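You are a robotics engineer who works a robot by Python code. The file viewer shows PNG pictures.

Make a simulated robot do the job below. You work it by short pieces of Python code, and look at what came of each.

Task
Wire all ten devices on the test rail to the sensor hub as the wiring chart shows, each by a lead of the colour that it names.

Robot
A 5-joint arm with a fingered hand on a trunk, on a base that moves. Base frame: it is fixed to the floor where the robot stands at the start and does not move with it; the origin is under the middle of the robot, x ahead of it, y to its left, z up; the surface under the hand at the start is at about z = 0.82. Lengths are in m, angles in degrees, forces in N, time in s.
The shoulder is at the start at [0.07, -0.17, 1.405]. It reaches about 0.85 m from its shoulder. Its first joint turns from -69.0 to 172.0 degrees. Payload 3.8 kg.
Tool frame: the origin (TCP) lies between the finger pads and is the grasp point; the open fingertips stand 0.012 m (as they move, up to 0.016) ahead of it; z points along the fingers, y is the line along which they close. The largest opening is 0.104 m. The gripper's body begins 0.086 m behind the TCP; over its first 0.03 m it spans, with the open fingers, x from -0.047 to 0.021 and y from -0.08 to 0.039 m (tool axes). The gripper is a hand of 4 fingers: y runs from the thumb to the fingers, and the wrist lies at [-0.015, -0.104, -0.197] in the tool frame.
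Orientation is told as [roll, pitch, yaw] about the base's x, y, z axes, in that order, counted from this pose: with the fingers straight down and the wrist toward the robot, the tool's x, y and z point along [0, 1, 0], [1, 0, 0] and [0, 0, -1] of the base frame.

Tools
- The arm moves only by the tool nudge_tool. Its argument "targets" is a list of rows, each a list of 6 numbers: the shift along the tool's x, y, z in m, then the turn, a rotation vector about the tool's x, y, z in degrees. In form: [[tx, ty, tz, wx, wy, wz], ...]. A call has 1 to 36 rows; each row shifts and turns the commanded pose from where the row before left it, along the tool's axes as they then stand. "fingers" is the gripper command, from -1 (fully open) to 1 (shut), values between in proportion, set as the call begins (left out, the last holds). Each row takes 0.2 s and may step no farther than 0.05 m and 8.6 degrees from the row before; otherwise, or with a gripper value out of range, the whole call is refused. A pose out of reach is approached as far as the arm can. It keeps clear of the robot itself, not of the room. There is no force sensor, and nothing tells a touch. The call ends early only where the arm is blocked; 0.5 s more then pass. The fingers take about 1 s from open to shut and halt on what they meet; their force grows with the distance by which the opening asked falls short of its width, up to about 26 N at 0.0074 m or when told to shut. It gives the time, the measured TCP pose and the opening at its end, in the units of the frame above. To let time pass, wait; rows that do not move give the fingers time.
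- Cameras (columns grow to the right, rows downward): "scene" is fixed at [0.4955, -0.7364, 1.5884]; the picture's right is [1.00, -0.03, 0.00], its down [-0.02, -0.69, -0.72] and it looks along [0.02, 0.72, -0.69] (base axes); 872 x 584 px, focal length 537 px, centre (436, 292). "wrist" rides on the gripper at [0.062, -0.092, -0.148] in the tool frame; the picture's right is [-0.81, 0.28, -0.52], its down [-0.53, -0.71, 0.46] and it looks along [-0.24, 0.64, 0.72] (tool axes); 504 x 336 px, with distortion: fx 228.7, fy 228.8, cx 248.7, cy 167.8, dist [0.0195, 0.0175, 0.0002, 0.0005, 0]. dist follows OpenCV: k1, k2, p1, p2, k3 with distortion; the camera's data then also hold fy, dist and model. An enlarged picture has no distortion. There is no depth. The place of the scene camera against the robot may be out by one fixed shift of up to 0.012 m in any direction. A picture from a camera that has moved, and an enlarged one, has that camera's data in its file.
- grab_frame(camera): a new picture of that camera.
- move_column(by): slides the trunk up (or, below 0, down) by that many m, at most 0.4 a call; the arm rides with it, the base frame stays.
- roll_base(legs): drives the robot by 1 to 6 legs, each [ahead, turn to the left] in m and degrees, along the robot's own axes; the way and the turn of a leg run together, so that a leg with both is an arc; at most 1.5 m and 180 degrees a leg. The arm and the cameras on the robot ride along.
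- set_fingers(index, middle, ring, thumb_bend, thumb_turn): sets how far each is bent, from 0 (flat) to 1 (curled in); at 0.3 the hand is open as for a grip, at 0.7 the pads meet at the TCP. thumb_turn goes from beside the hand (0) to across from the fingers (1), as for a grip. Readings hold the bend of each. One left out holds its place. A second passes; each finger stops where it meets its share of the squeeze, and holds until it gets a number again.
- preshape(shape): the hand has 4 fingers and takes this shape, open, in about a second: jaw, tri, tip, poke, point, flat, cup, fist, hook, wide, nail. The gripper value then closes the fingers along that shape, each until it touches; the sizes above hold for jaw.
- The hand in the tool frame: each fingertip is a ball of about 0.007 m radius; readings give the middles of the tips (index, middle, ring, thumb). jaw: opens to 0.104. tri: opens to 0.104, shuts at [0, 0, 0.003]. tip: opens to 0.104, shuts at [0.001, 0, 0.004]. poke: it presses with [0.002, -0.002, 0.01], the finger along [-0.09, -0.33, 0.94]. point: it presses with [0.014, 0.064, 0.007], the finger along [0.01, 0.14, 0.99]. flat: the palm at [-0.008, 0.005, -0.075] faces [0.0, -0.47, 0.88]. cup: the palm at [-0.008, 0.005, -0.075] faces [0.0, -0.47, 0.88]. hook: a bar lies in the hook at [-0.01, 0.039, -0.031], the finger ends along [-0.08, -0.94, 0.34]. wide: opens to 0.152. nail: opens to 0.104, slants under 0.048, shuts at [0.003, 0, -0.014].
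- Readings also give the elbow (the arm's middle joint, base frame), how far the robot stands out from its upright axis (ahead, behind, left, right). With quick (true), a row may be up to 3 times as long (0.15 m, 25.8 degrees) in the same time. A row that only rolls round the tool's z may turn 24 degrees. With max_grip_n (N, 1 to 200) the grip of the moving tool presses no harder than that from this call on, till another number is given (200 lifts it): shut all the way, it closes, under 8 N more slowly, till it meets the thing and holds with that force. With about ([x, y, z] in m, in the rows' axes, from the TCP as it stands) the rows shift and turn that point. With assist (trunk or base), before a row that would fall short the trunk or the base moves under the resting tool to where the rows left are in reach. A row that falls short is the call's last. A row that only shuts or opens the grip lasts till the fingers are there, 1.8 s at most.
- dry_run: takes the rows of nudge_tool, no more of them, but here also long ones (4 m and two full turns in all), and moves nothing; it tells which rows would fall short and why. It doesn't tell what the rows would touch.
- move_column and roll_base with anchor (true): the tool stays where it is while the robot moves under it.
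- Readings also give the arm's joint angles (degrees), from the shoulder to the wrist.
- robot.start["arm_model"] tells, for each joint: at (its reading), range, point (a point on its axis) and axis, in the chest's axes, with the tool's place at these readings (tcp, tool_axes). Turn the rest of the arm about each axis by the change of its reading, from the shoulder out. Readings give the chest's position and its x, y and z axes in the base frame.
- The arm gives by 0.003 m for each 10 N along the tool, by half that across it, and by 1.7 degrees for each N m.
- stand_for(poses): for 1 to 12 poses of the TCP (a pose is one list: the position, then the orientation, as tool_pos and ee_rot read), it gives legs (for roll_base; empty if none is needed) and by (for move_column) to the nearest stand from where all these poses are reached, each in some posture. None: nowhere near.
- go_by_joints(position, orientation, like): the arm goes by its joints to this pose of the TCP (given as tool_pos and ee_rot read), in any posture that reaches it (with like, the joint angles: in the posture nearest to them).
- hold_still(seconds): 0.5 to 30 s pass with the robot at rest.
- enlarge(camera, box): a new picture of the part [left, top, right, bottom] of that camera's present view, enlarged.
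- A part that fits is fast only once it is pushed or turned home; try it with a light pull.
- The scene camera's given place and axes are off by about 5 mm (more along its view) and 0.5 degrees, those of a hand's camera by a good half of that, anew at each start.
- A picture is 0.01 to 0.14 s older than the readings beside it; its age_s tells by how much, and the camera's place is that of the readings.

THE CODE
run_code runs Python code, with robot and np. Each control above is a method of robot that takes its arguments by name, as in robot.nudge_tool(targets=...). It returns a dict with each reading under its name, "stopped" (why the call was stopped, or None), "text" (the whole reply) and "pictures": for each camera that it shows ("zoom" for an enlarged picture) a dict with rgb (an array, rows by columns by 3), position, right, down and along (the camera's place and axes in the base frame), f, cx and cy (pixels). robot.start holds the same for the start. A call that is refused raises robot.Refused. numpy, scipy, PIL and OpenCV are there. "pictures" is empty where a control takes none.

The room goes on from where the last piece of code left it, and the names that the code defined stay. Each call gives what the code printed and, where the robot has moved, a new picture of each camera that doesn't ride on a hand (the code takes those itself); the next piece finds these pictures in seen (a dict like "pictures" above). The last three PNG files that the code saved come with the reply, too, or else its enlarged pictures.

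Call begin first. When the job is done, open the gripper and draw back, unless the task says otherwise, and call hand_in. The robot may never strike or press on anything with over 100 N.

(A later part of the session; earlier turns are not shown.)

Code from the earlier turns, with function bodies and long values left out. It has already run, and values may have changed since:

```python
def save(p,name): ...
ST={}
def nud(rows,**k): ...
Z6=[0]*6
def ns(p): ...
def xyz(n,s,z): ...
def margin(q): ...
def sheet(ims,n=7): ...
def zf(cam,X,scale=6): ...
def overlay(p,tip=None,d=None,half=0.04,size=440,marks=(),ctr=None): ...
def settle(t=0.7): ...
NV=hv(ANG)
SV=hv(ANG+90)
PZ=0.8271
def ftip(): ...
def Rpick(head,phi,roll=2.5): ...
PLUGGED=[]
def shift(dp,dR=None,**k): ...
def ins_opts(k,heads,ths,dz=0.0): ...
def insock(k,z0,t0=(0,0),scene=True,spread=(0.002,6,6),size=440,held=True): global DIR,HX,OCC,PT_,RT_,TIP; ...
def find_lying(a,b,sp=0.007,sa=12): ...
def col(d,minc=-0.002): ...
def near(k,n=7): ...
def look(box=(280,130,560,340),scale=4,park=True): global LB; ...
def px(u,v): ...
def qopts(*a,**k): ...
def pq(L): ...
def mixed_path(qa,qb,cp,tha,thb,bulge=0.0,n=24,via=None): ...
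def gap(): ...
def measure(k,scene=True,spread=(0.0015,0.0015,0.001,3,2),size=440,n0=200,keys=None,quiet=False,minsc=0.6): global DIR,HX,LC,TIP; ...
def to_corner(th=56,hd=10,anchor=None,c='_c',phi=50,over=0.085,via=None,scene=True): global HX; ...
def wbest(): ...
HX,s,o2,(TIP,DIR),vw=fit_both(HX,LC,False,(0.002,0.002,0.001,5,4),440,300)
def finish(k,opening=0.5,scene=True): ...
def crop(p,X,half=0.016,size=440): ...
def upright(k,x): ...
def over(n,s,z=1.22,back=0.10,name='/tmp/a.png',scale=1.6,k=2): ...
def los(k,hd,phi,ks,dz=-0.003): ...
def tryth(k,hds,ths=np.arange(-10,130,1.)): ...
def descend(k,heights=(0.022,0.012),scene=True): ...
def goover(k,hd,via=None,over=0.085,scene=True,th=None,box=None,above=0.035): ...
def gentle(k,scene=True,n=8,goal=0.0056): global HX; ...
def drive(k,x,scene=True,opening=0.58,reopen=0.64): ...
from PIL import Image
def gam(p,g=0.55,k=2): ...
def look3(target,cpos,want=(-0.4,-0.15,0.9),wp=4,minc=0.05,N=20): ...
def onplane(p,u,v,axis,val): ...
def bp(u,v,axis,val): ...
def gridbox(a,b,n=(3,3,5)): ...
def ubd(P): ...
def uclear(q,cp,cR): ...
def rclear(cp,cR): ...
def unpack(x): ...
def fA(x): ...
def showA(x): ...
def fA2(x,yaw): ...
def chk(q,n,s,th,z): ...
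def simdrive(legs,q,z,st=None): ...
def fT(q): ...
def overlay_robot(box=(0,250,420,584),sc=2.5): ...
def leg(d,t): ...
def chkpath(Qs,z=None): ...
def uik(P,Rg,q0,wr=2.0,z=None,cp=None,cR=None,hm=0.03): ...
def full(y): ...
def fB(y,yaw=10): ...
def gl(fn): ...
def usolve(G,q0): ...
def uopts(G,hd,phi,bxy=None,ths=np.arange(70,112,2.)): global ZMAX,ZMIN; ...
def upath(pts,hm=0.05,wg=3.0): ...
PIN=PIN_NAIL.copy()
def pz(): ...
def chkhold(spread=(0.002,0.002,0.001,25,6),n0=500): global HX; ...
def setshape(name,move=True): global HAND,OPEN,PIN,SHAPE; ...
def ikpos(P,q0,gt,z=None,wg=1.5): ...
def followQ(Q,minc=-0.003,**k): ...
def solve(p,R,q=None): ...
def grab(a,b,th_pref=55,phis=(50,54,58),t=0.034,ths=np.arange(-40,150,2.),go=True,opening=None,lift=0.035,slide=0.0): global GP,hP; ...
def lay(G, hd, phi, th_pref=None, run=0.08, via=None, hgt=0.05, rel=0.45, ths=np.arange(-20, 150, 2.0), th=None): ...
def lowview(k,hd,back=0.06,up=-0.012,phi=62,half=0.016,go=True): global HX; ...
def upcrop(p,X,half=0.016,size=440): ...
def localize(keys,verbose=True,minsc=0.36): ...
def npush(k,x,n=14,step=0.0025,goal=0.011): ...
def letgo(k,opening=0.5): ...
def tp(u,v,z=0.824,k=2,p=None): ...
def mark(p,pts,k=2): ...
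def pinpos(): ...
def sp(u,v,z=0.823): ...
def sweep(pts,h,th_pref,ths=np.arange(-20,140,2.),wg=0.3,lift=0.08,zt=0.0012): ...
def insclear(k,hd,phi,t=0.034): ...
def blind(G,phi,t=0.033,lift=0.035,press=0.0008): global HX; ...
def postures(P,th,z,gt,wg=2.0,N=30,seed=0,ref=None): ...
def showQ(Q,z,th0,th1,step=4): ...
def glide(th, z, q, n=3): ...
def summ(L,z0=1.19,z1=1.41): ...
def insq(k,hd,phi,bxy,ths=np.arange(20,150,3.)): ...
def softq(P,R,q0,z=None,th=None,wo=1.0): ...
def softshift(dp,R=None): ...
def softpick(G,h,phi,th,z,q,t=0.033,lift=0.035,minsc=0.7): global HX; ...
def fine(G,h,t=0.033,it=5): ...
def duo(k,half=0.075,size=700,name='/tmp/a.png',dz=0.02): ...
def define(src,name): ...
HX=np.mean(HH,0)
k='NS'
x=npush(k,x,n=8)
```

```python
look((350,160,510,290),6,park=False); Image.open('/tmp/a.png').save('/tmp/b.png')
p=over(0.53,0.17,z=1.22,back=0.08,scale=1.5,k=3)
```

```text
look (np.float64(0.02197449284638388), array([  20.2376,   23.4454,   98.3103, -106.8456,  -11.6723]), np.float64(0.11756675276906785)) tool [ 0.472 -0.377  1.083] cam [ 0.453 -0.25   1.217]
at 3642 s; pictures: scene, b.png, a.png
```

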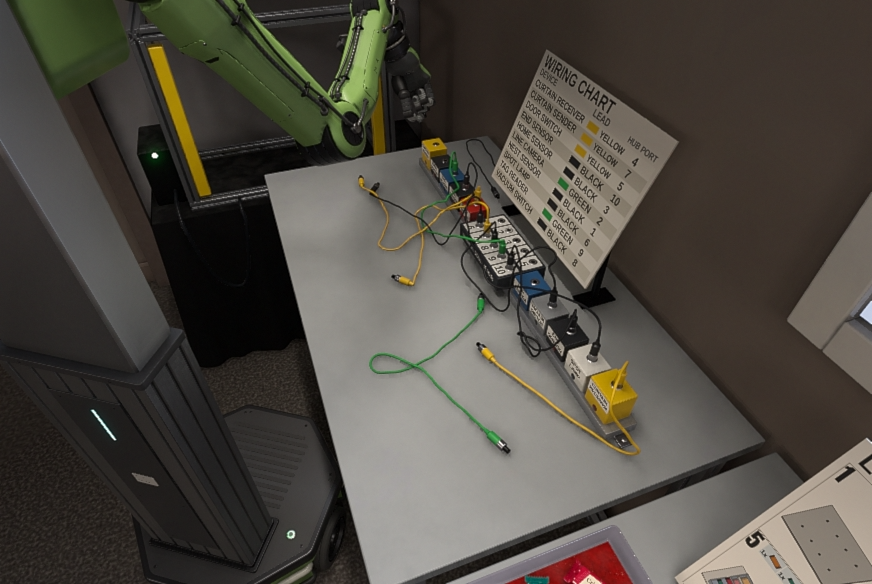

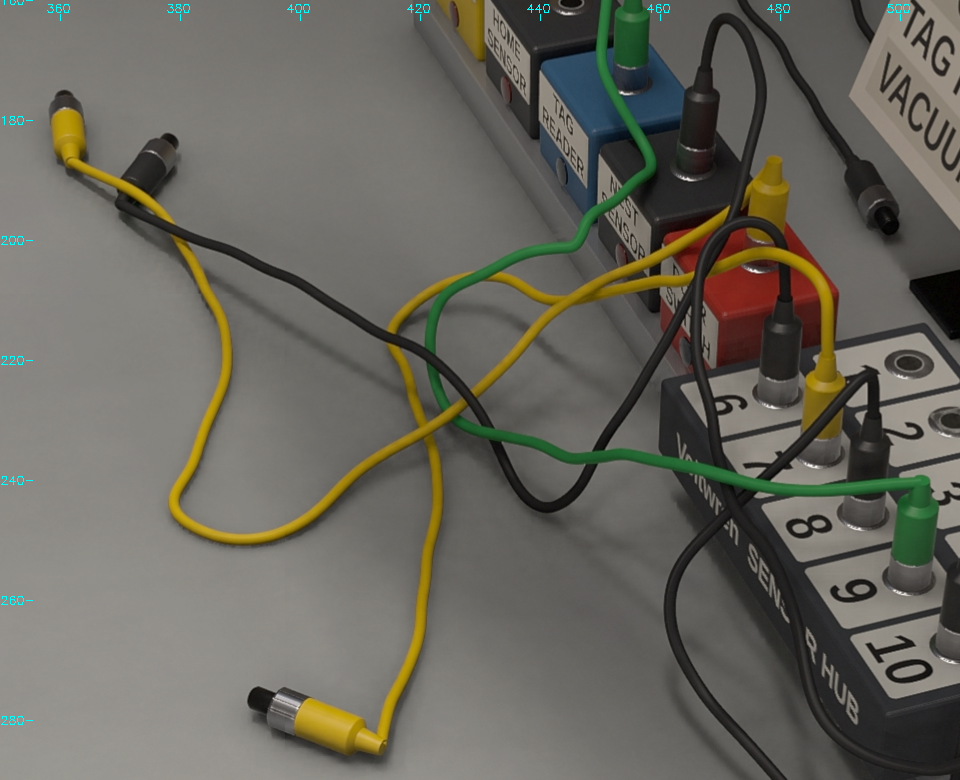

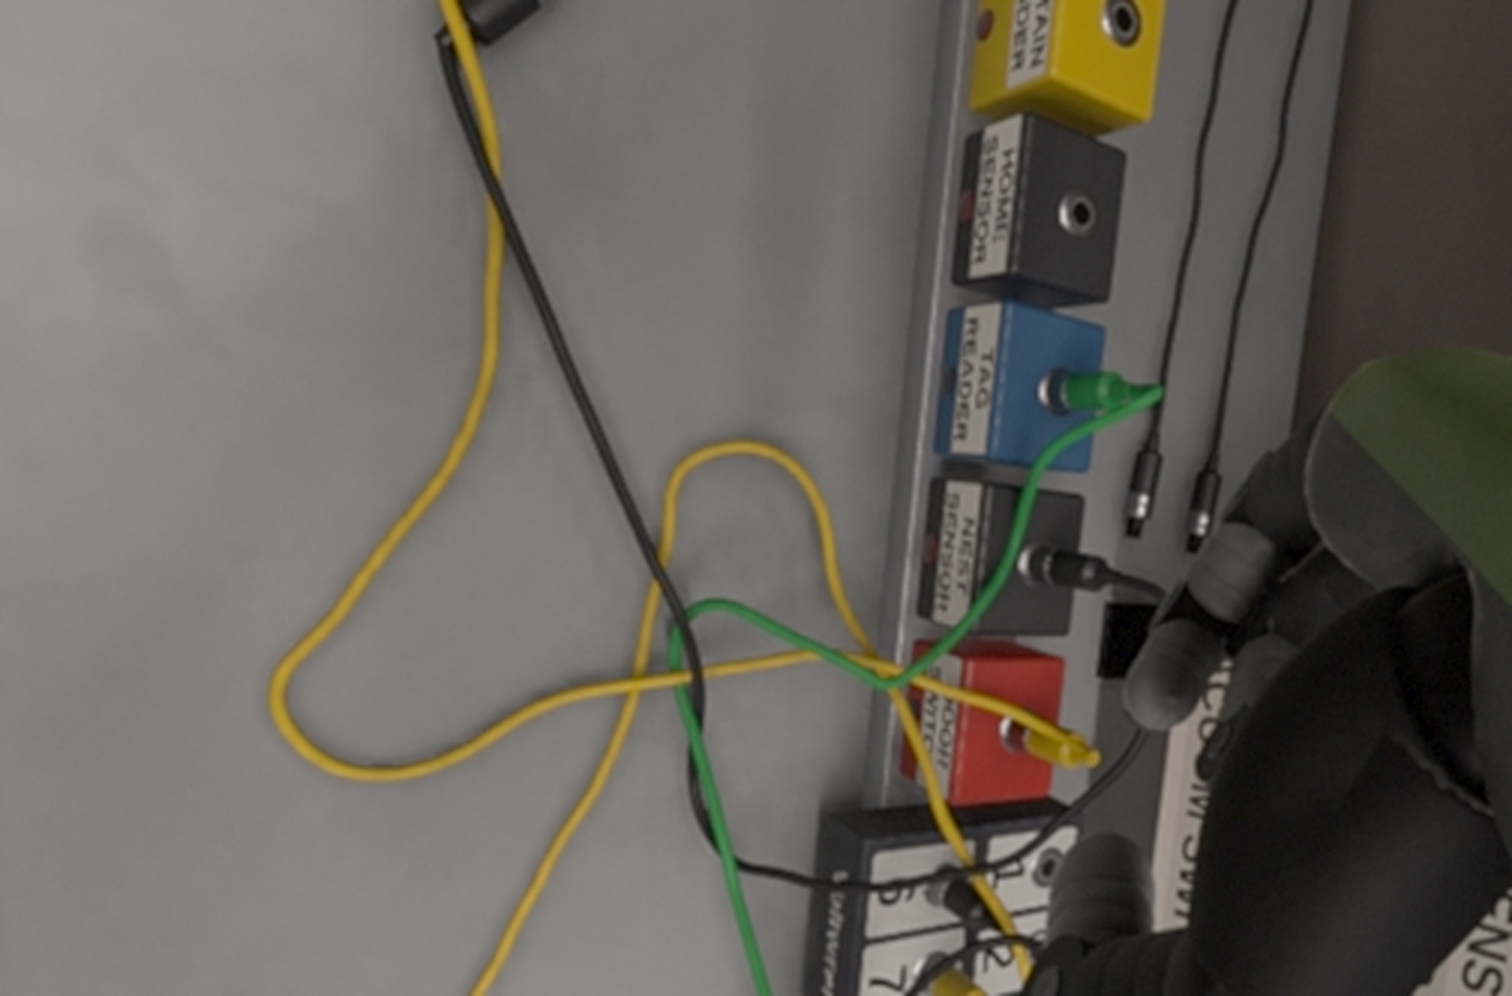

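```python
look((290,130,650,480),3); o=grab(px(213,137),px(215,165),th_pref=105,phis=(55,58),t=0.033,ths=np.arange(70,135,1.))
Ga,ha=xyz(0.495,0.30,PZ),55
for G in[(0.585,0.345),(0.57,0.38)]:
  for hd in(50,70):
    L=qopts(xyz(*G,PZ),hd,66,np.arange(80,135,3.)); print(G,hd); pq(L[::3])
```

```text
plug [0.4723 0.3554 0.8271] head 97.6 [1.73]
phi 55
  th 107 z 1.212 [-13.  48. 112. -82. 131.] m 31 g 3.3
 pick offset [ -1.8  -0.3 -17.2] head 96.2 [1.21]
 pick offset [  3.6  -3.  -12.7] head 96.6 [1.43]
HX [32.2 -1.   1.4 66.4 -5.5] [1.57] open 0.0143 [  2.9  15.4 -14.3   2.  -12.7 -15.6]
w -1.1 gap 28.1
  hold [32.5  1.   3.1 72.  -9.3] [1.73] w -2.1 gap 26.9 [  3.5  14.2 -13.6   2.  -12.7 -15.6]
(0.585, 0.345) 50
  th 107 z 1.202 [  18.   43.   77. -108.  137.] m 7 g 0.7
  th 116 z 1.364 [ 14.  40.  44. -78. 148.] m 24 g 2.3
(0.585, 0.345) 70
  th 104 z 1.229 [ 11.  42.  83. -94. 124.] m 21 g 1.2
  th 113 z 1.358 [  4.  41.  60. -71. 136.] m 36 g 2.3
(0.57, 0.38) 50
  th 113 z 1.263 [ 17.  42.  64. -98. 143.] m 16 g 1.1
  th 122 z 1.378 [ 19.  40.  29. -71. 149.] m 22 g 3.8
(0.57, 0.38) 70
  th 107 z 1.210 [ 14.  42.  82. -97. 124.] m 17 g 1.0
  th 116 z 1.352 [  7.  41.  57. -73. 136.] m 35 g 2.3
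at 3671 s; pictures: scene, a.png
```

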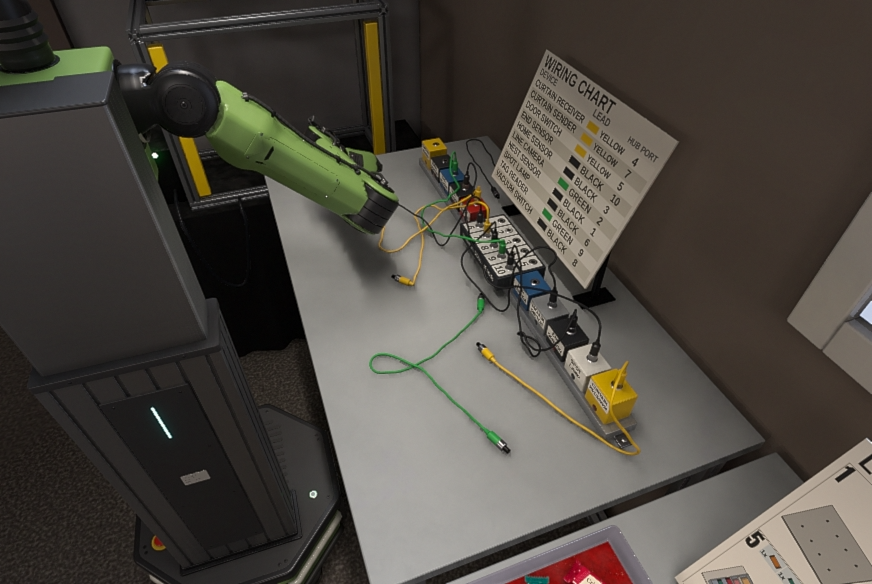

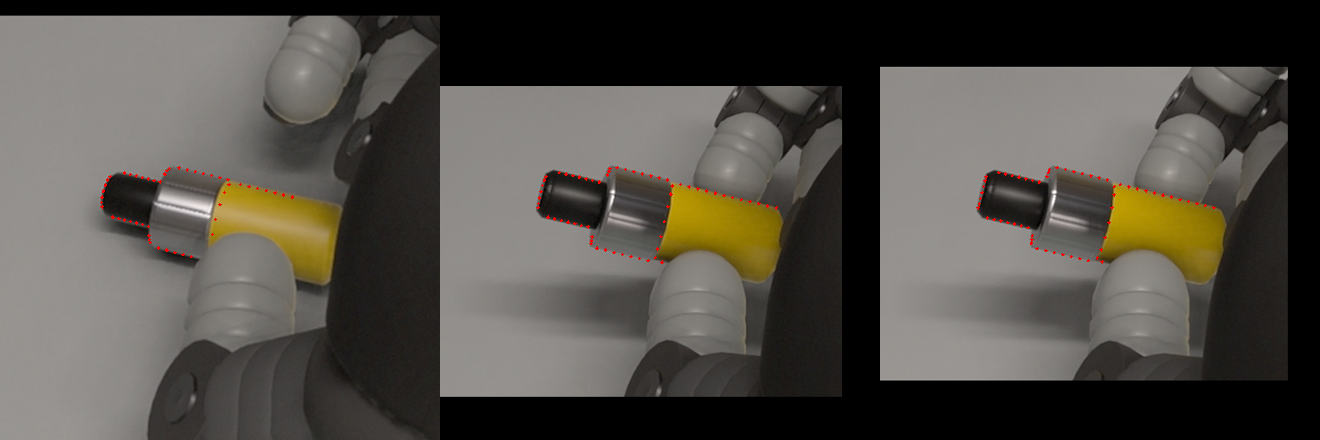

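```python
q,e=softq(xyz(0.585,0.36,pinpos()[2]),Rpick(70,68),np.array([11,42,83,-94,124.])); print(np.round(q),np.round(e,1))
Q=mixed_path(ST['q'].copy(),q,ST['cp'],ST['th'],ST['th'],0.01,10); followQ(Q[1:],step=0.012); settle(0.5); print(gap(),ns(pinpos()))
col(PZ+0.004-pinpos()[2]); nud([Z6]*3,fingers=0.45); col(0.02); col(0.1); look((330,140,510,300),6)
```

```text
[ 12.  44.  81. -98. 124.] [-0.6 -2.9 -0.9]
25.6 [0.5856 0.3594 0.8581]
at 3691 s; pictures: scene, a.png
```

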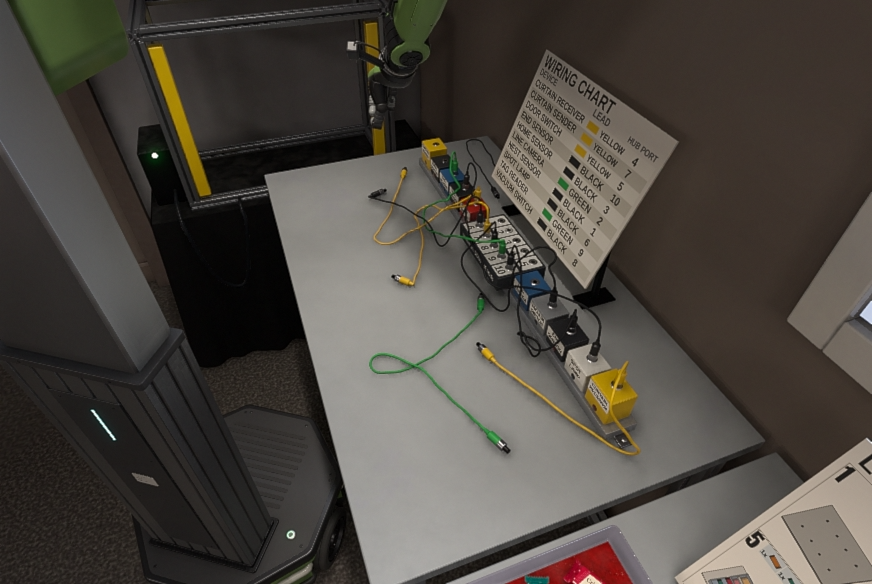

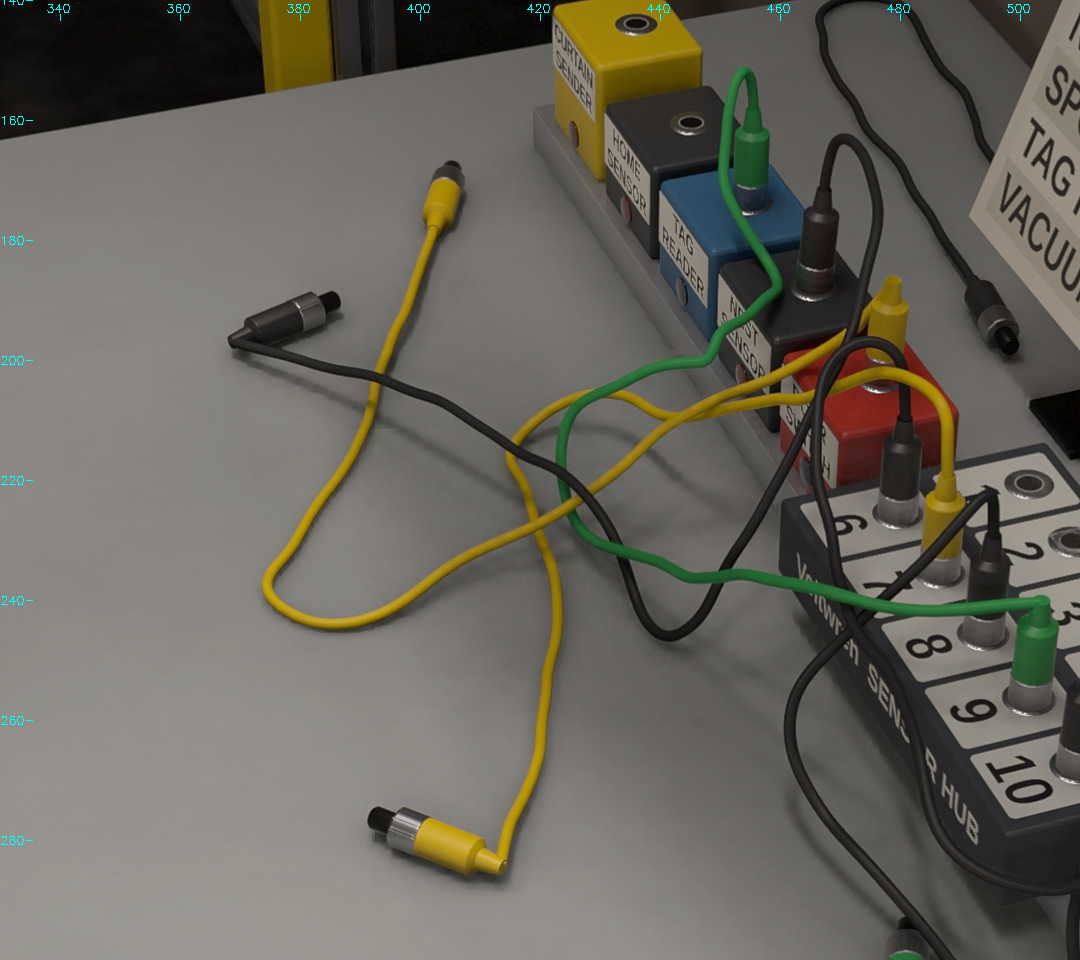

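```python
G,h,o=find_lying(px(335,300),px(262,328))
for phi in(55,60,70,80,90): L=qopts(G,h,phi,np.arange(60,150,3.)); print(phi); pq(L[::3])
```

```text
plug [0.4922 0.2904 0.8271] head 37.1 [2.16]
55
60
70
  th 108 z 1.315 [   8.   32.   77. -111.  156.] m 4 g 1.0
80
  th 105 z 1.357 [  17.   28.   61. -105.  147.] m 10 g 1.0
90
  th 102 z 1.373 [  27.   25.   45. -101.  137.] m 14 g 1.1
at 3691 s; pictures: 6706_zoom.png
```

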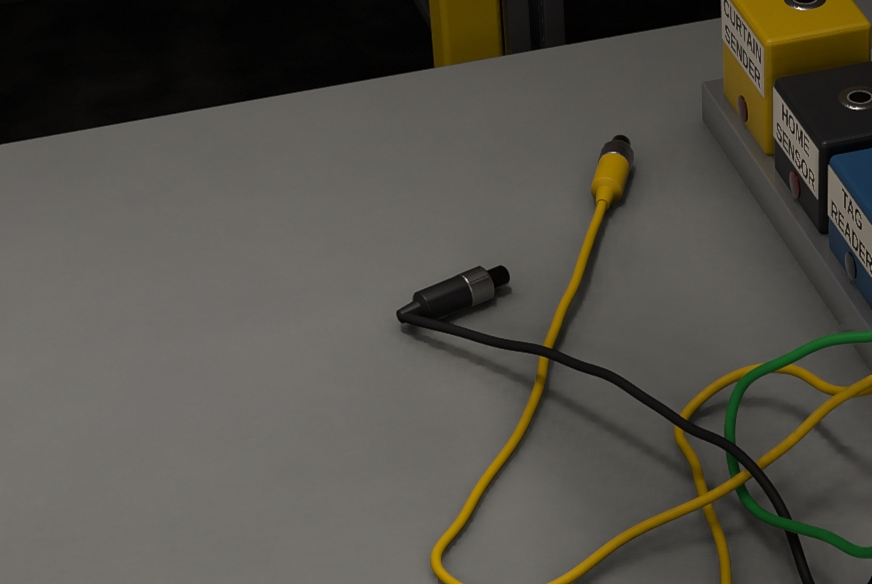

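```python
o=grab(px(335,300),px(262,328),th_pref=103,phis=(88,84),t=0.027,ths=np.arange(95,112,1.)); Image.open('/tmp/a.png').save('/tmp/b.png')
for G in[(0.46,0.33),(0.47,0.36)]:
  for hd in(105,120):
    L=qopts(xyz(*G,PZ),hd,HX[3],np.arange(80,135,3.)); print(G,hd); pq(L[::2])
```

```text
plug [0.4922 0.2904 0.8271] head 37.1 [2.17]
phi 88
  th 103 z 1.381 [ 25.  26.  45. -99. 139.] m 15 g 1.2
 pick offset [  3.5   3.  -16.5] head 35.7 [1.07]
 pick offset [-0.2  0.7 -6. ] head 36.1 [0.98]
HX [27.5 -0.4 -1.8 79.   6.4] [1.03] open 0.0096 [  2.   11.9 -12.3   1.2 -14.5 -15. ]
w 0.3 gap 26.4
  hold [27.6  1.  -1.  79.2  4.6] [1.0] w 1.2 gap 24.3 [  5.2  11.3 -12.9   3.3 -13.  -14.9]
(0.46, 0.33) 105
  th 101 z 1.231 [  2.  34. 107. -98.  92.] m 16 g 1.4
  th 107 z 1.316 [ -6.  36.  96. -83. 102.] m 31 g 2.2
  th 113 z 1.377 [-11.  37.  85. -72. 110.] m 42 g 2.8
(0.46, 0.33) 120
  th 95 z 1.238 [  5.  28. 106. -88.  72.] m 27 g 1.6
  th 101 z 1.315 [ -3.  32.  96. -74.  82.] m 40 g 2.6
  th 107 z 1.367 [ -9.  34.  88. -64.  91.] m 50 g 3.6
  th 113 z 1.404 [-14.  36.  80. -57.  99.] m 52 g 4.6
(0.47, 0.36) 105
  th 101 z 1.199 [  10.   34.  104. -102.   88.] m 13 g 1.0
  th 107 z 1.304 [ -0.  35.  92. -84.  98.] m 30 g 1.9
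  th 113 z 1.373 [ -5.  36.  80. -72. 106.] m 43 g 2.5
(0.47, 0.36) 120
  th 95 z 1.208 [ 12.  27. 103. -91.  69.] m 23 g 1.2
  th 101 z 1.305 [  3.  31.  91. -75.  79.] m 40 g 2.1
  th 107 z 1.366 [ -3.  33.  81. -63.  87.] m 51 g 3.1
  th 113 z 1.411 [ -7.  35.  72. -54.  95.] m 57 g 4.1
at 3713 s; pictures: scene, a.png, b.png
```

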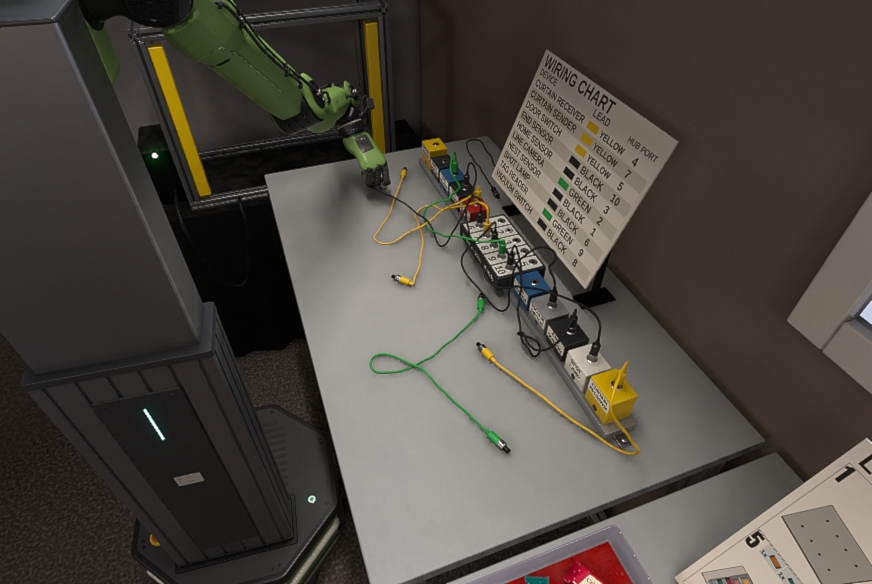

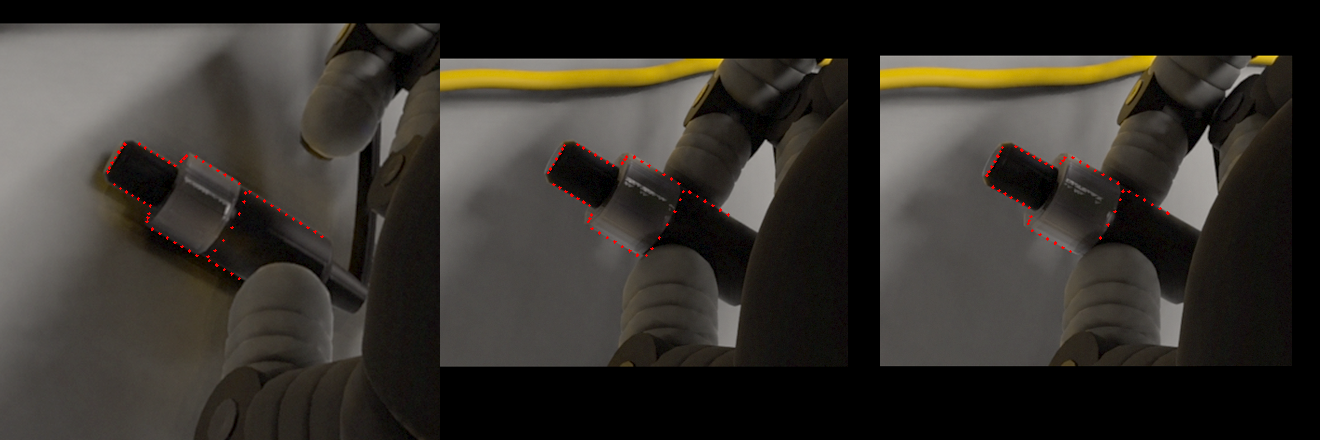

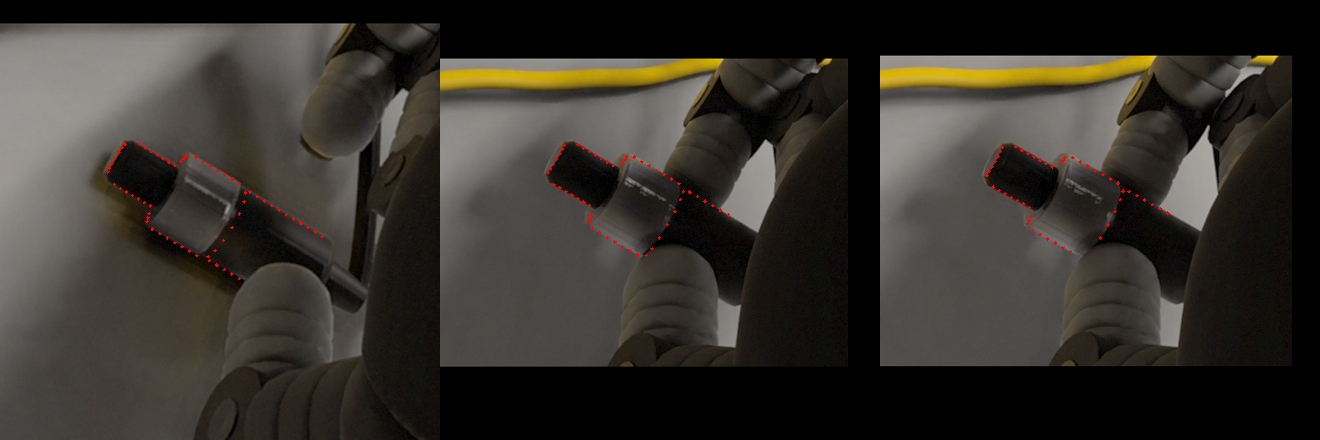

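```python
lay(xyz(0.46,0.34,PZ),118,79,th_pref=103,run=0.04,hgt=0.04); setshape('tip'); look((330,140,510,300),6)
HX=np.array([0.034,0.0005,0,42,0.])
for k_,hds in(('_l',(-16,)),('1',(5,10,15,20)),('2',(15,20)),('3',(15,20)),('4',(15,20)),('5',(15,20))):
  for hd in hds:
    L=ins_opts(k_,[hd],np.arange(30,135,3.))
    print(k_,hd,[(int(o['th']),float(round(o['z'],2)),int(margin(o['q'])),float(round(o['g'],1))) for o in L])
```

```text
th 102 z 1.307 [ -2.  32.  96. -76.  84.] m 38 g 2.4
 transit: zc 1.423 turns 0 clear 0.036 far 0.00 n 0.46..0.50 s 0.29..0.31 z 0.85..0.93
 gap 20.1
_l -16 [(96, 1.22, 48, 2.0), (99, 1.25, 53, 2.8), (102, 1.28, 57, 3.7), (105, 1.3, 61, 4.5)]
1 5 [(69, 1.19, 30, 1.7), (72, 1.23, 29, 1.7), (75, 1.26, 29, 1.8), (78, 1.3, 30, 1.8), (81, 1.33, 31, 1.7), (84, 1.37, 32, 1.7), (87, 1.4, 35, 1.8)]
1 10 [(69, 1.19, 30, 1.6), (72, 1.23, 29, 1.7), (75, 1.26, 29, 1.8), (78, 1.3, 29, 1.8), (81, 1.33, 30, 1.9), (84, 1.36, 31, 1.9), (87, 1.39, 33, 2.0)]
1 15 [(69, 1.19, 31, 1.6), (72, 1.22, 29, 1.7), (75, 1.26, 29, 1.8), (78, 1.29, 29, 1.9), (81, 1.32, 29, 2.0), (84, 1.35, 30, 2.0), (87, 1.38, 31, 2.1), (90, 1.4, 32, 2.3)]
1 20 [(69, 1.18, 31, 1.5), (72, 1.22, 29, 1.7), (75, 1.25, 28, 1.8), (78, 1.29, 28, 1.9), (81, 1.31, 28, 2.0), (84, 1.34, 28, 2.1), (87, 1.37, 29, 2.3), (90, 1.39, 30, 2.4), (93, 1.41, 32, 2.6), (126, 1.29, 8, 1.0)]
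2 15 [(66, 1.19, 31, 1.5), (69, 1.23, 29, 1.7), (72, 1.26, 28, 1.8), (75, 1.29, 28, 1.9), (78, 1.32, 28, 2.0), (81, 1.35, 29, 2.1), (84, 1.37, 30, 2.2), (87, 1.4, 31, 2.3), (123, 1.31, 6, 1.2)]
2 20 [(69, 1.22, 29, 1.7), (72, 1.25, 28, 1.8), (75, 1.28, 28, 2.0), (78, 1.31, 27, 2.1), (81, 1.34, 28, 2.2), (84, 1.36, 28, 2.3), (87, 1.38, 29, 2.5), (90, 1.4, 30, 2.7), (123, 1.28, 8, 0.9)]
3 15 [(63, 1.18, 31, 1.5), (66, 1.22, 29, 1.7), (69, 1.26, 28, 1.8), (72, 1.29, 28, 1.9), (75, 1.32, 28, 2.1), (78, 1.34, 28, 2.1), (81, 1.37, 29, 2.3), (84, 1.39, 30, 2.4), (87, 1.41, 31, 2.6), (120, 1.29, 7, 1.1)]
3 20 [(66, 1.21, 29, 1.7), (69, 1.25, 28, 1.8), (72, 1.28, 27, 2.0), (75, 1.31, 27, 2.1), (78, 1.33, 27, 2.2), (81, 1.35, 27, 2.4), (84, 1.37, 28, 2.5), (87, 1.39, 29, 2.8), (90, 1.41, 30, 3.1)]
4 15 [(63, 1.22, 29, 1.7), (66, 1.25, 28, 1.8), (69, 1.28, 27, 2.0), (72, 1.31, 27, 2.1), (75, 1.34, 27, 2.2), (78, 1.36, 28, 2.3), (81, 1.38, 29, 2.5), (84, 1.4, 30, 2.7)]
4 20 [(63, 1.21, 29, 1.6), (66, 1.24, 28, 1.8), (69, 1.27, 27, 2.0), (72, 1.3, 26, 2.1), (75, 1.32, 26, 2.3), (78, 1.34, 27, 2.4), (81, 1.36, 27, 2.6), (84, 1.38, 28, 2.8), (87, 1.4, 29, 3.2), (90, 1.41, 30, 3.8)]
5 15 [(60, 1.21, 29, 1.6), (63, 1.24, 28, 1.8), (66, 1.27, 27, 2.0), (69, 1.3, 27, 2.1), (72, 1.32, 27, 2.2), (75, 1.35, 27, 2.4), (78, 1.37, 28, 2.5), (81, 1.39, 29, 2.8), (84, 1.4, 30, 3.2)]
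5 20 [(60, 1.19, 29, 1.6), (63, 1.23, 28, 1.8), (66, 1.26, 27, 2.0), (69, 1.29, 26, 2.1), (72, 1.31, 26, 2.3), (75, 1.33, 26, 2.5), (78, 1.35, 26, 2.7), (81, 1.37, 27, 2.9), (84, 1.38, 28, 3.3), (87, 1.39, 29, 3.9), (90, 1.4, 26, 4.8)]
at 3738 s; pictures: scene, a.png
```

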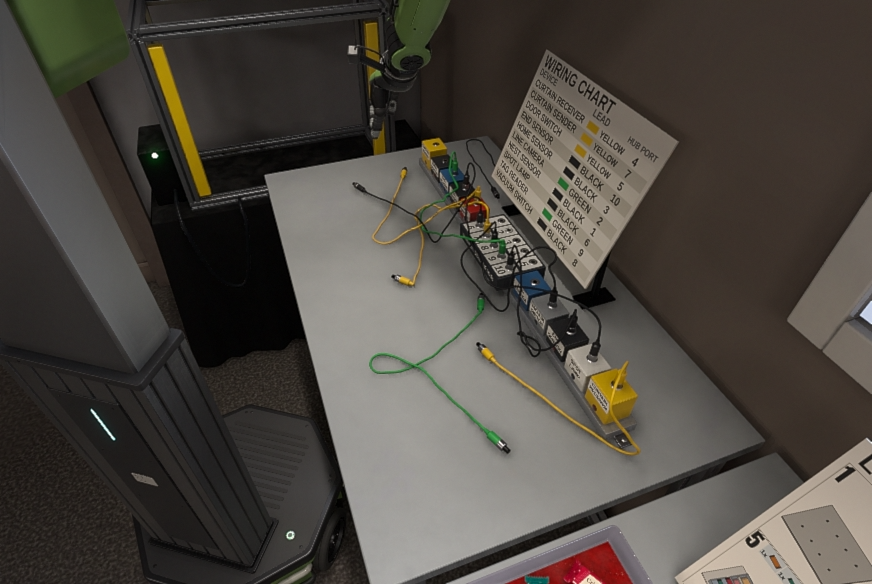

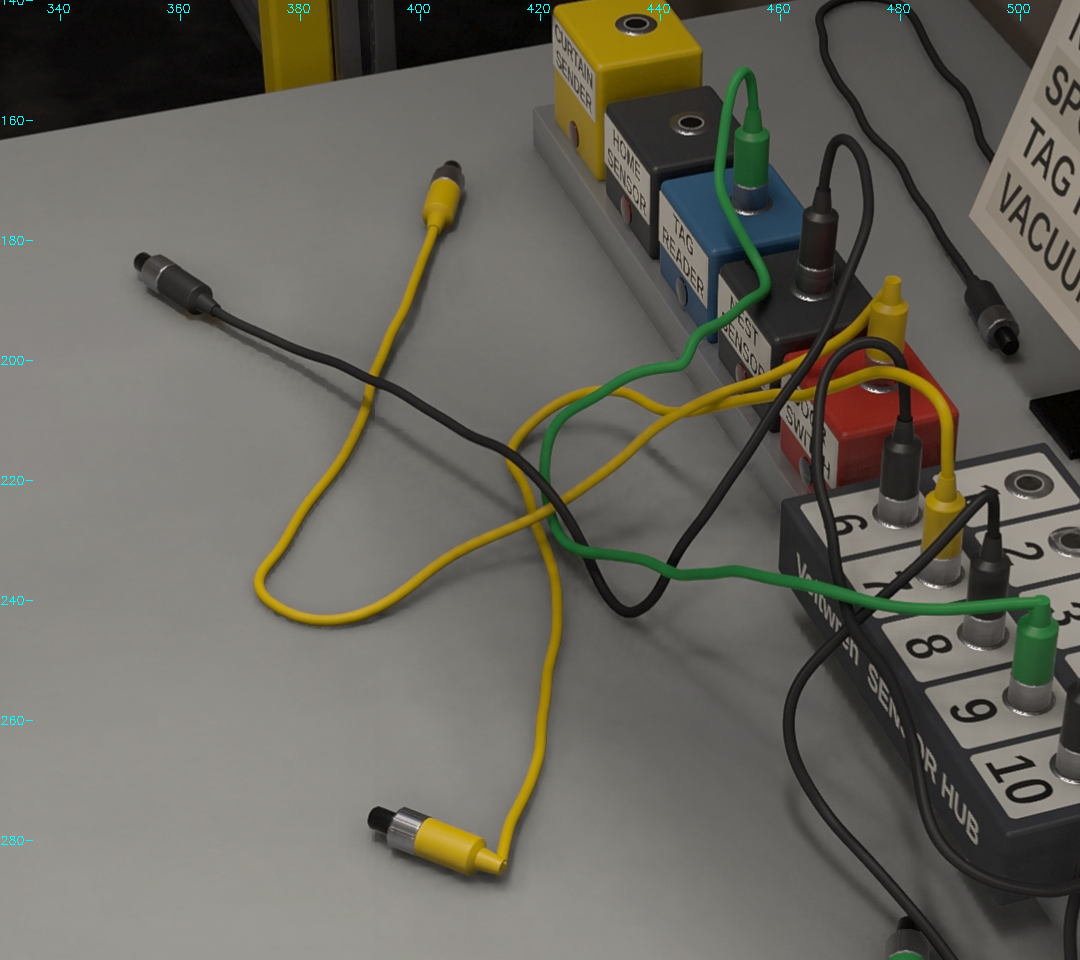

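```python
o=grab(px(140,259),px(196,299),th_pref=100,phis=(50,52),t=0.035,ths=np.arange(80,125,1.))
```

```text
plug [0.4643 0.3292 0.8271] head 131.5 [2.13]
phi 50
  th 102 z 1.215 [-37.  74. 112. -37. 142.] m 29 g 1.2
 pick offset [ -0.6  -2.6 -18.5] head 130.6 [1.3]
 pick offset [-0.1 -0.4 -4.5] head 130.6 [1.63]
HX [34.7  5.3  2.7 46.8 -0.2] [1.71] open 0.0124 [  2.2  13.    4.   -1.1 -11.3   2.5]
w 2.9 gap 24.3
at 3756 s; pictures: scene, a.png
```

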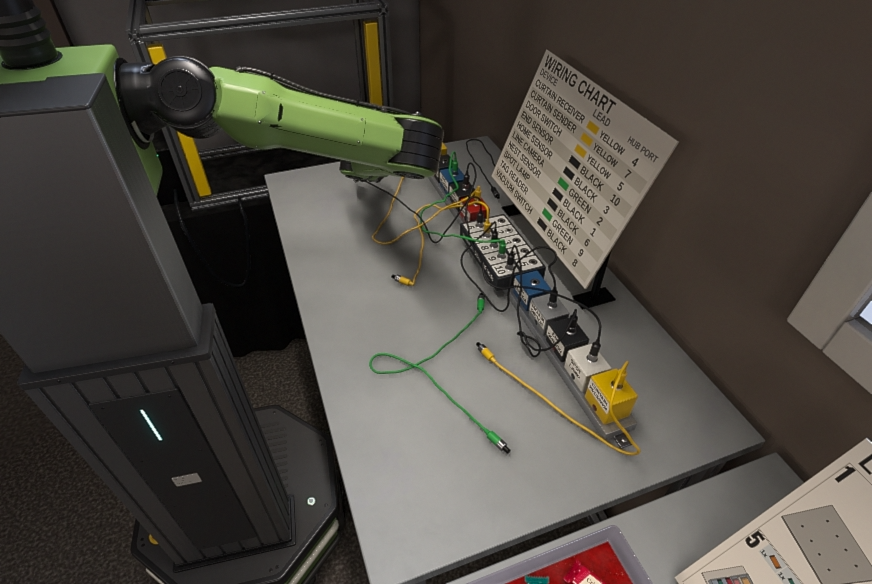

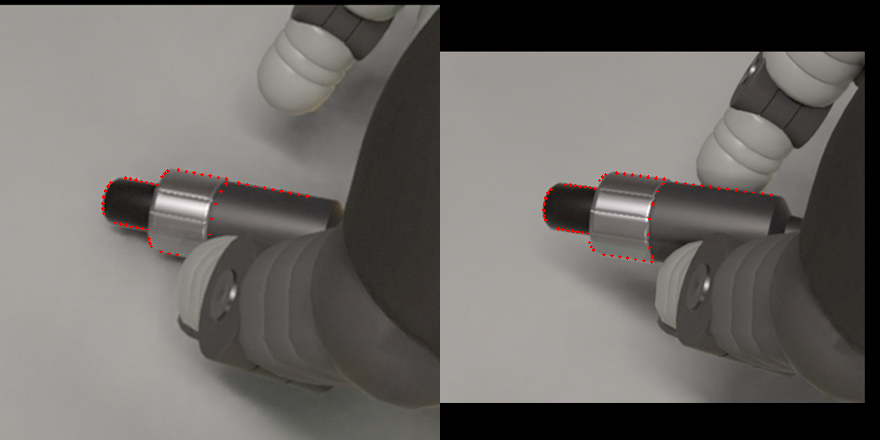

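```python
o=to_corner(th=100,hd=-16,c='_l',phi=42,over=0.085,via=xyz(0.53,0.30,0)); print(gap(),wbest())
```

```text
transit: zc 1.348 turns 1 clear 0.037 far 0.00 n 0.46..0.63 s 0.30..0.39 z 0.96..0.97
  loc [0. 0. 0.] [0. 0. 0.] socks [] patches 0/0 rms 0.0 learnt 0
HX [34.   3.6  0.8 62.4 12.4] [1.26, 0.45] | tip-sock n,s,z [-6.7 10.8 32.4] tilt [-15.5  17.3] gap 24.2
24.2 4.2
at 3767 s; pictures: scene, a.png
```

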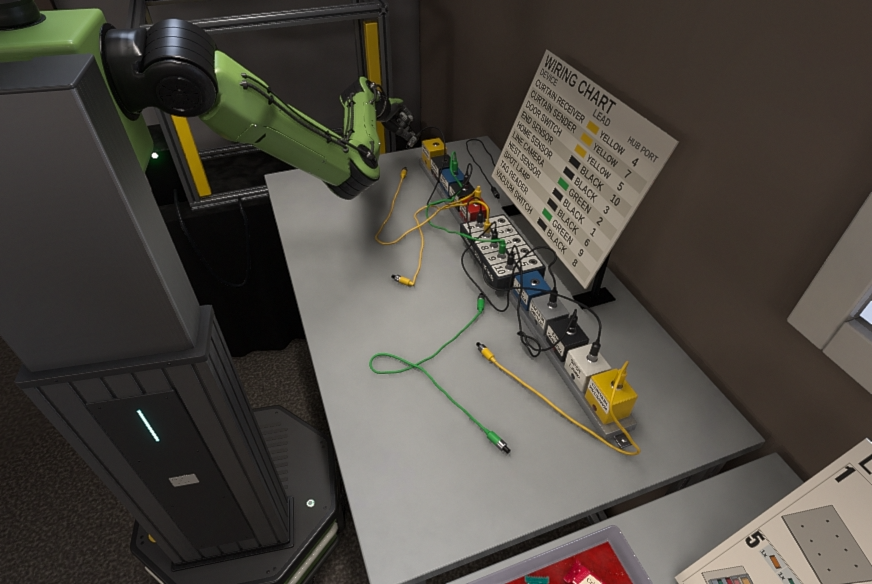

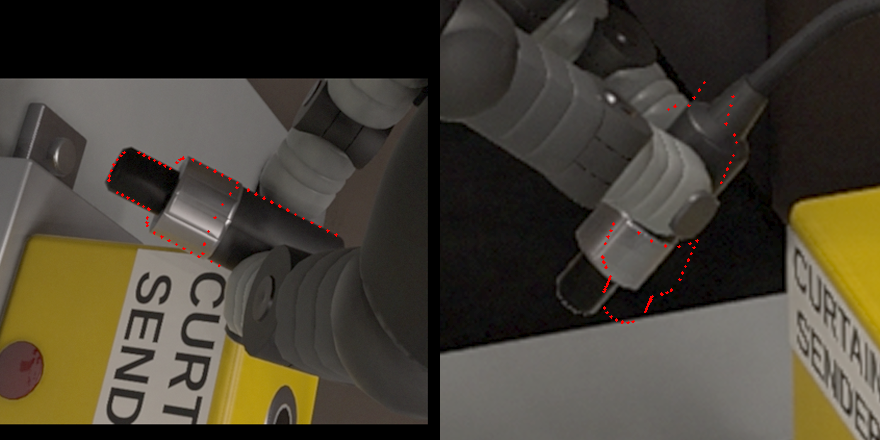

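```python
HX=np.array([0.034,0.003,0.0005,76,3.]); o=measure('_l',spread=(0.003,0.003,0.0015,10,8),n0=700,keys=near('_l',3)); print(ftip(),wbest(),ns(PT_+RT_@PIN),ns(TIP)); save(sheet(o,len(o)),'/tmp/b.png'); duo('_l',half=0.11,dz=0.05)
```

```text
loc [0. 0. 0.] [0. 0. 0.] socks [] patches 0/0 rms 0.0 learnt 0
HX [32.1  3.5  0.7 79.7  2.9] [1.54, 1.19] | tip-sock n,s,z [-16.5   7.6  37.2] tilt [-32.9  12.5] gap 24.2
[  0.3  13.4   3.2  -0.9 -10.8   1.7] 4.2 [0.6284 0.3847 0.9107] [0.6128 0.3916 0.8832]
at 3767 s; pictures: b.png, a.png
```

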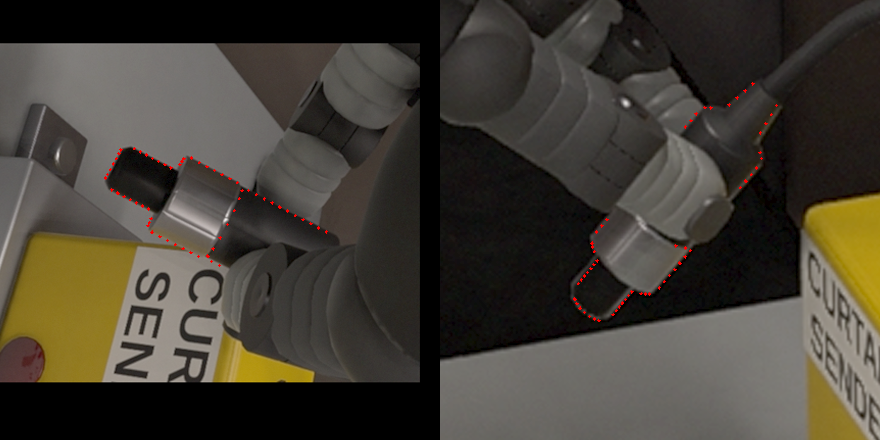

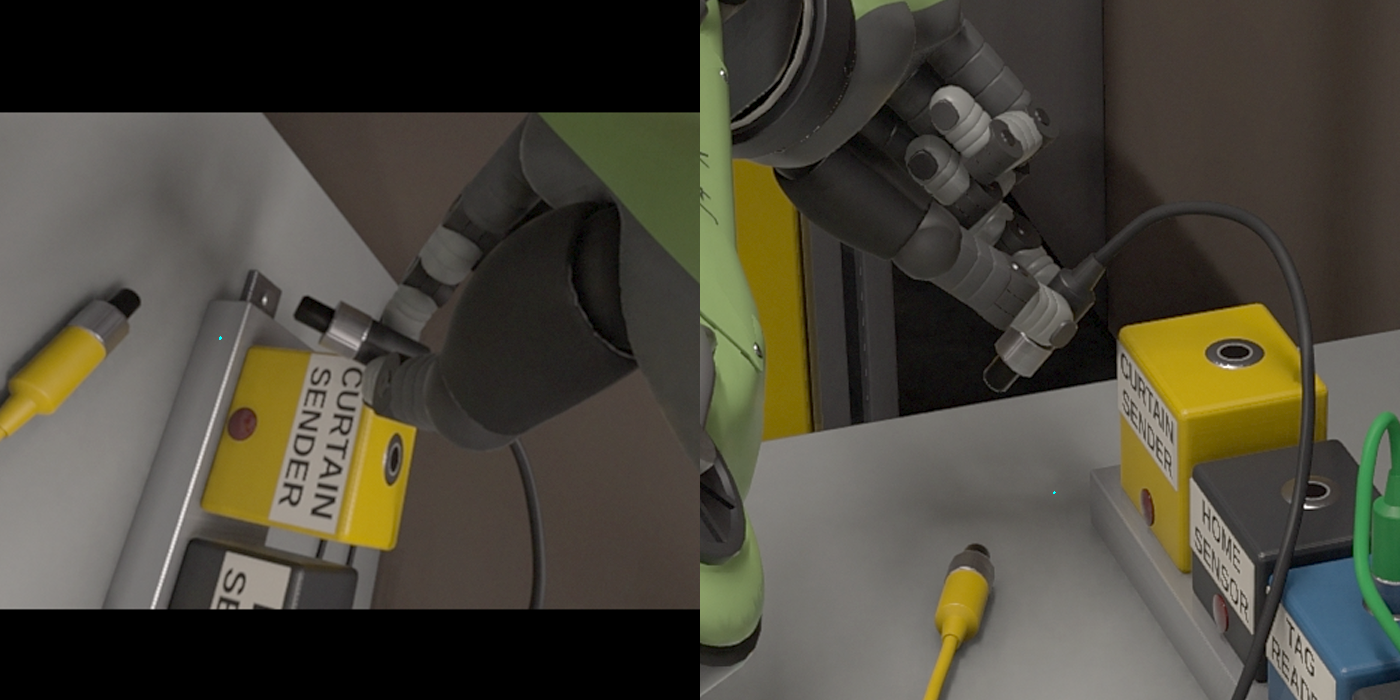

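```python
P=ns(PT_+RT_@PIN); shift(SV*(0.384-P[1])-NV*0.002); col(0.8775-P[2]); settle(0.5); ims=[]
for i in range(3):
    shift(NV*0.0048); settle(0.5); print(gap(),ftip(),np.round(ns(pinpos()),4)); ims.append(overlay(zf('scene',pinpos()),ctr=pinpos(),half=0.045))
save(np.hstack(ims),'/tmp/a.png')
```

```text
24.5 [  0.3  13.4   3.2  -0.2 -11.1   2.3] [0.629  0.3851 0.8776]
23.6 [  0.3  13.4   3.2  -0.8 -10.2   1.9] [0.6351 0.3848 0.8787]
22.3 [  1.   12.3   4.4  -0.5 -10.    1.8] [0.639  0.3847 0.8782]
at 3775 s; pictures: scene, a.png
```

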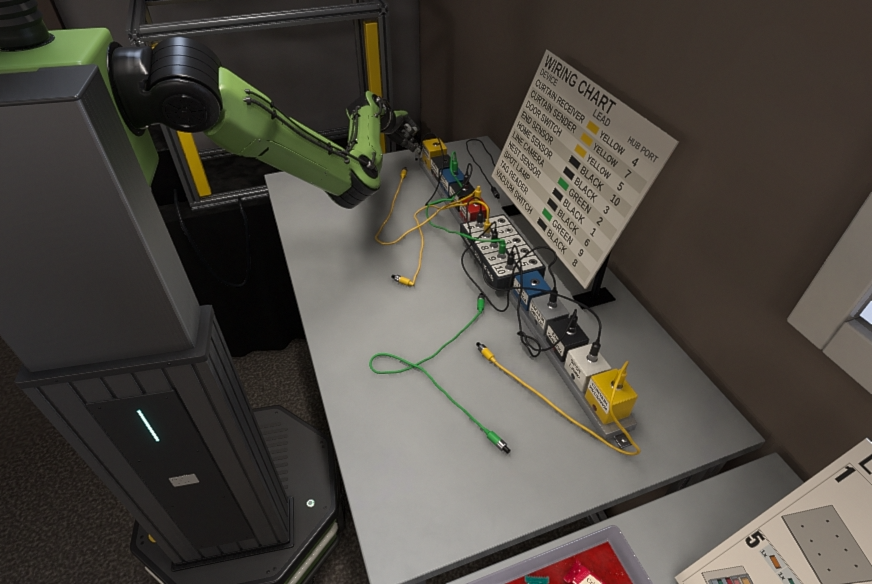

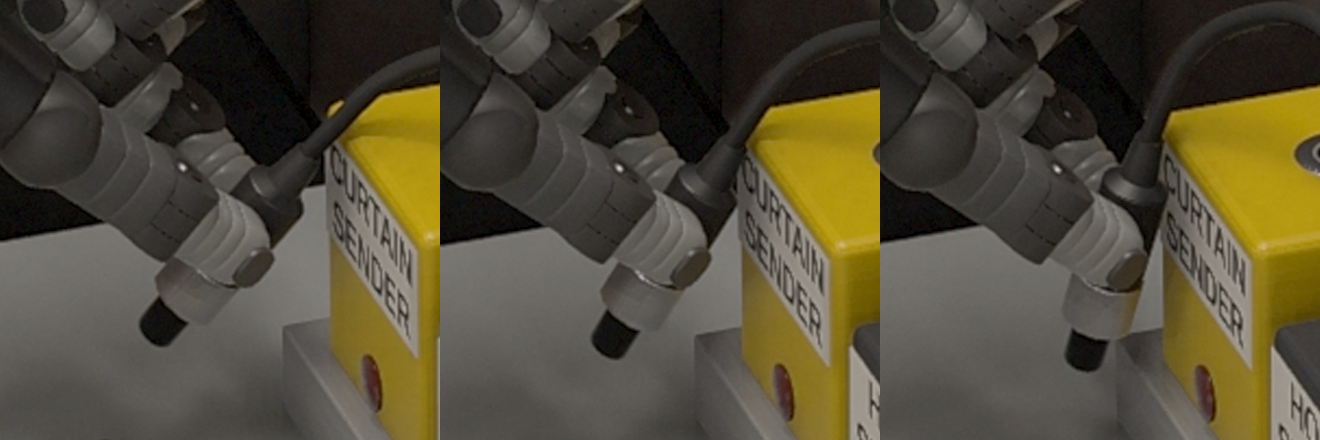

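```python
shift(NV*0.0025); settle(0.5); nud([Z6]*2,fingers=1,max_grip_n=3); shift(NV*(0.6468-ns(pinpos())[0])); settle(0.5); print(gap(),ftip(),np.round(ns(pinpos()),4)); i0=overlay(zf('scene',pinpos()),ctr=pinpos(),half=0.045)
nud([Z6],fingers=1,max_grip_n=20); settle(0.5); shift(-NV*0.017); col(0.03); settle(0.5); HX=np.array([0.032,0.0005,0.0005,46,0.]); o=measure('_l',spread=(0.003,0.002,0.0015,10,6),n0=500,keys=near('_l',3)); print(ftip(),wbest()); save(np.hstack([i0]+o),'/tmp/a.png')
```

```text
27.0 [  0.6  13.4   4.3  -0.5 -13.6   3.1] [0.6469 0.3859 0.8792]
  loc [0. 0. 0.] [0. 0. 0.] socks [] patches 0/0 rms 0.0 learnt 0
HX [34.3 -1.4  0.7 43.3  3.5] [1.39, 1.14] | tip-sock n,s,z [ 1.   3.2 28.5] tilt [-0.3  3.8] gap 25.2
[  0.7  12.8   3.7   1.4 -12.4   2.1] -2.1
at 3784 s; pictures: scene, a.png
```

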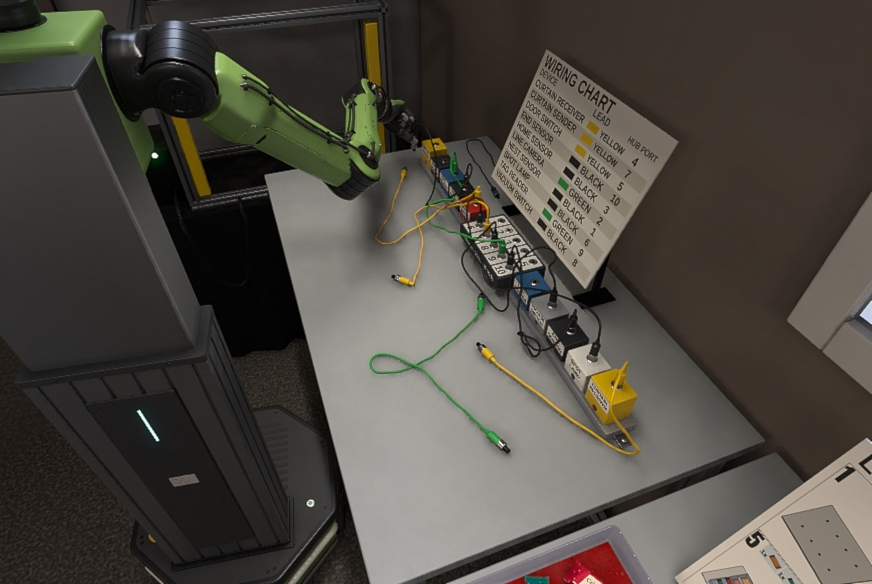

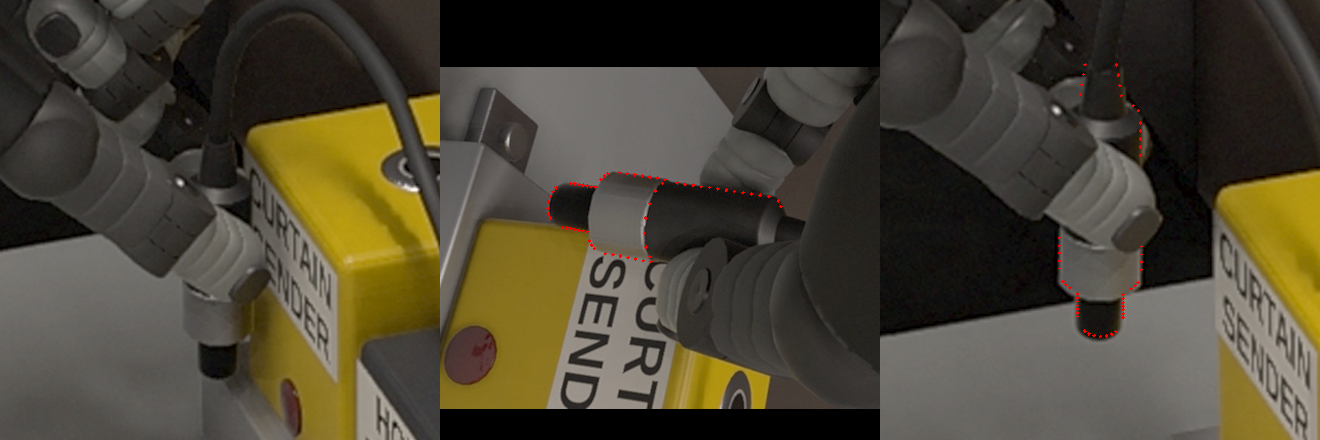

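```python
k='1'; o=goover(k,15,th=80,over=0.14,above=0.09,via=xyz(0.62,0.18,0),box=(380,110,580,290)); duo(k,name='/tmp/c.png',half=0.12,dz=0.06)
```

```text
transit: zc 1.452 turns 2 clear 0.065 far 0.00 n 0.59..0.71 s 0.02..0.38 z 1.05..1.07
  loc [0.7 0.3 0. ] [ 0.4 -0.4 -0.6] socks ['1', '2', '3', 'HS'] patches 0/0 rms 0.4 learnt 7
HX [33.8 -1.4  0.9 43.6  1.2] [1.65, 1.52] | tip-sock n,s,z [ 1.3 -1.1 88.7] tilt [ 0.5 -2.2] gap 23.1
w -1.0 gap 23.1 [  0.7  12.8   3.7  -0.2 -10.3   3.4]
at 3797 s; pictures: scene, b.png, a.png, c.png
```

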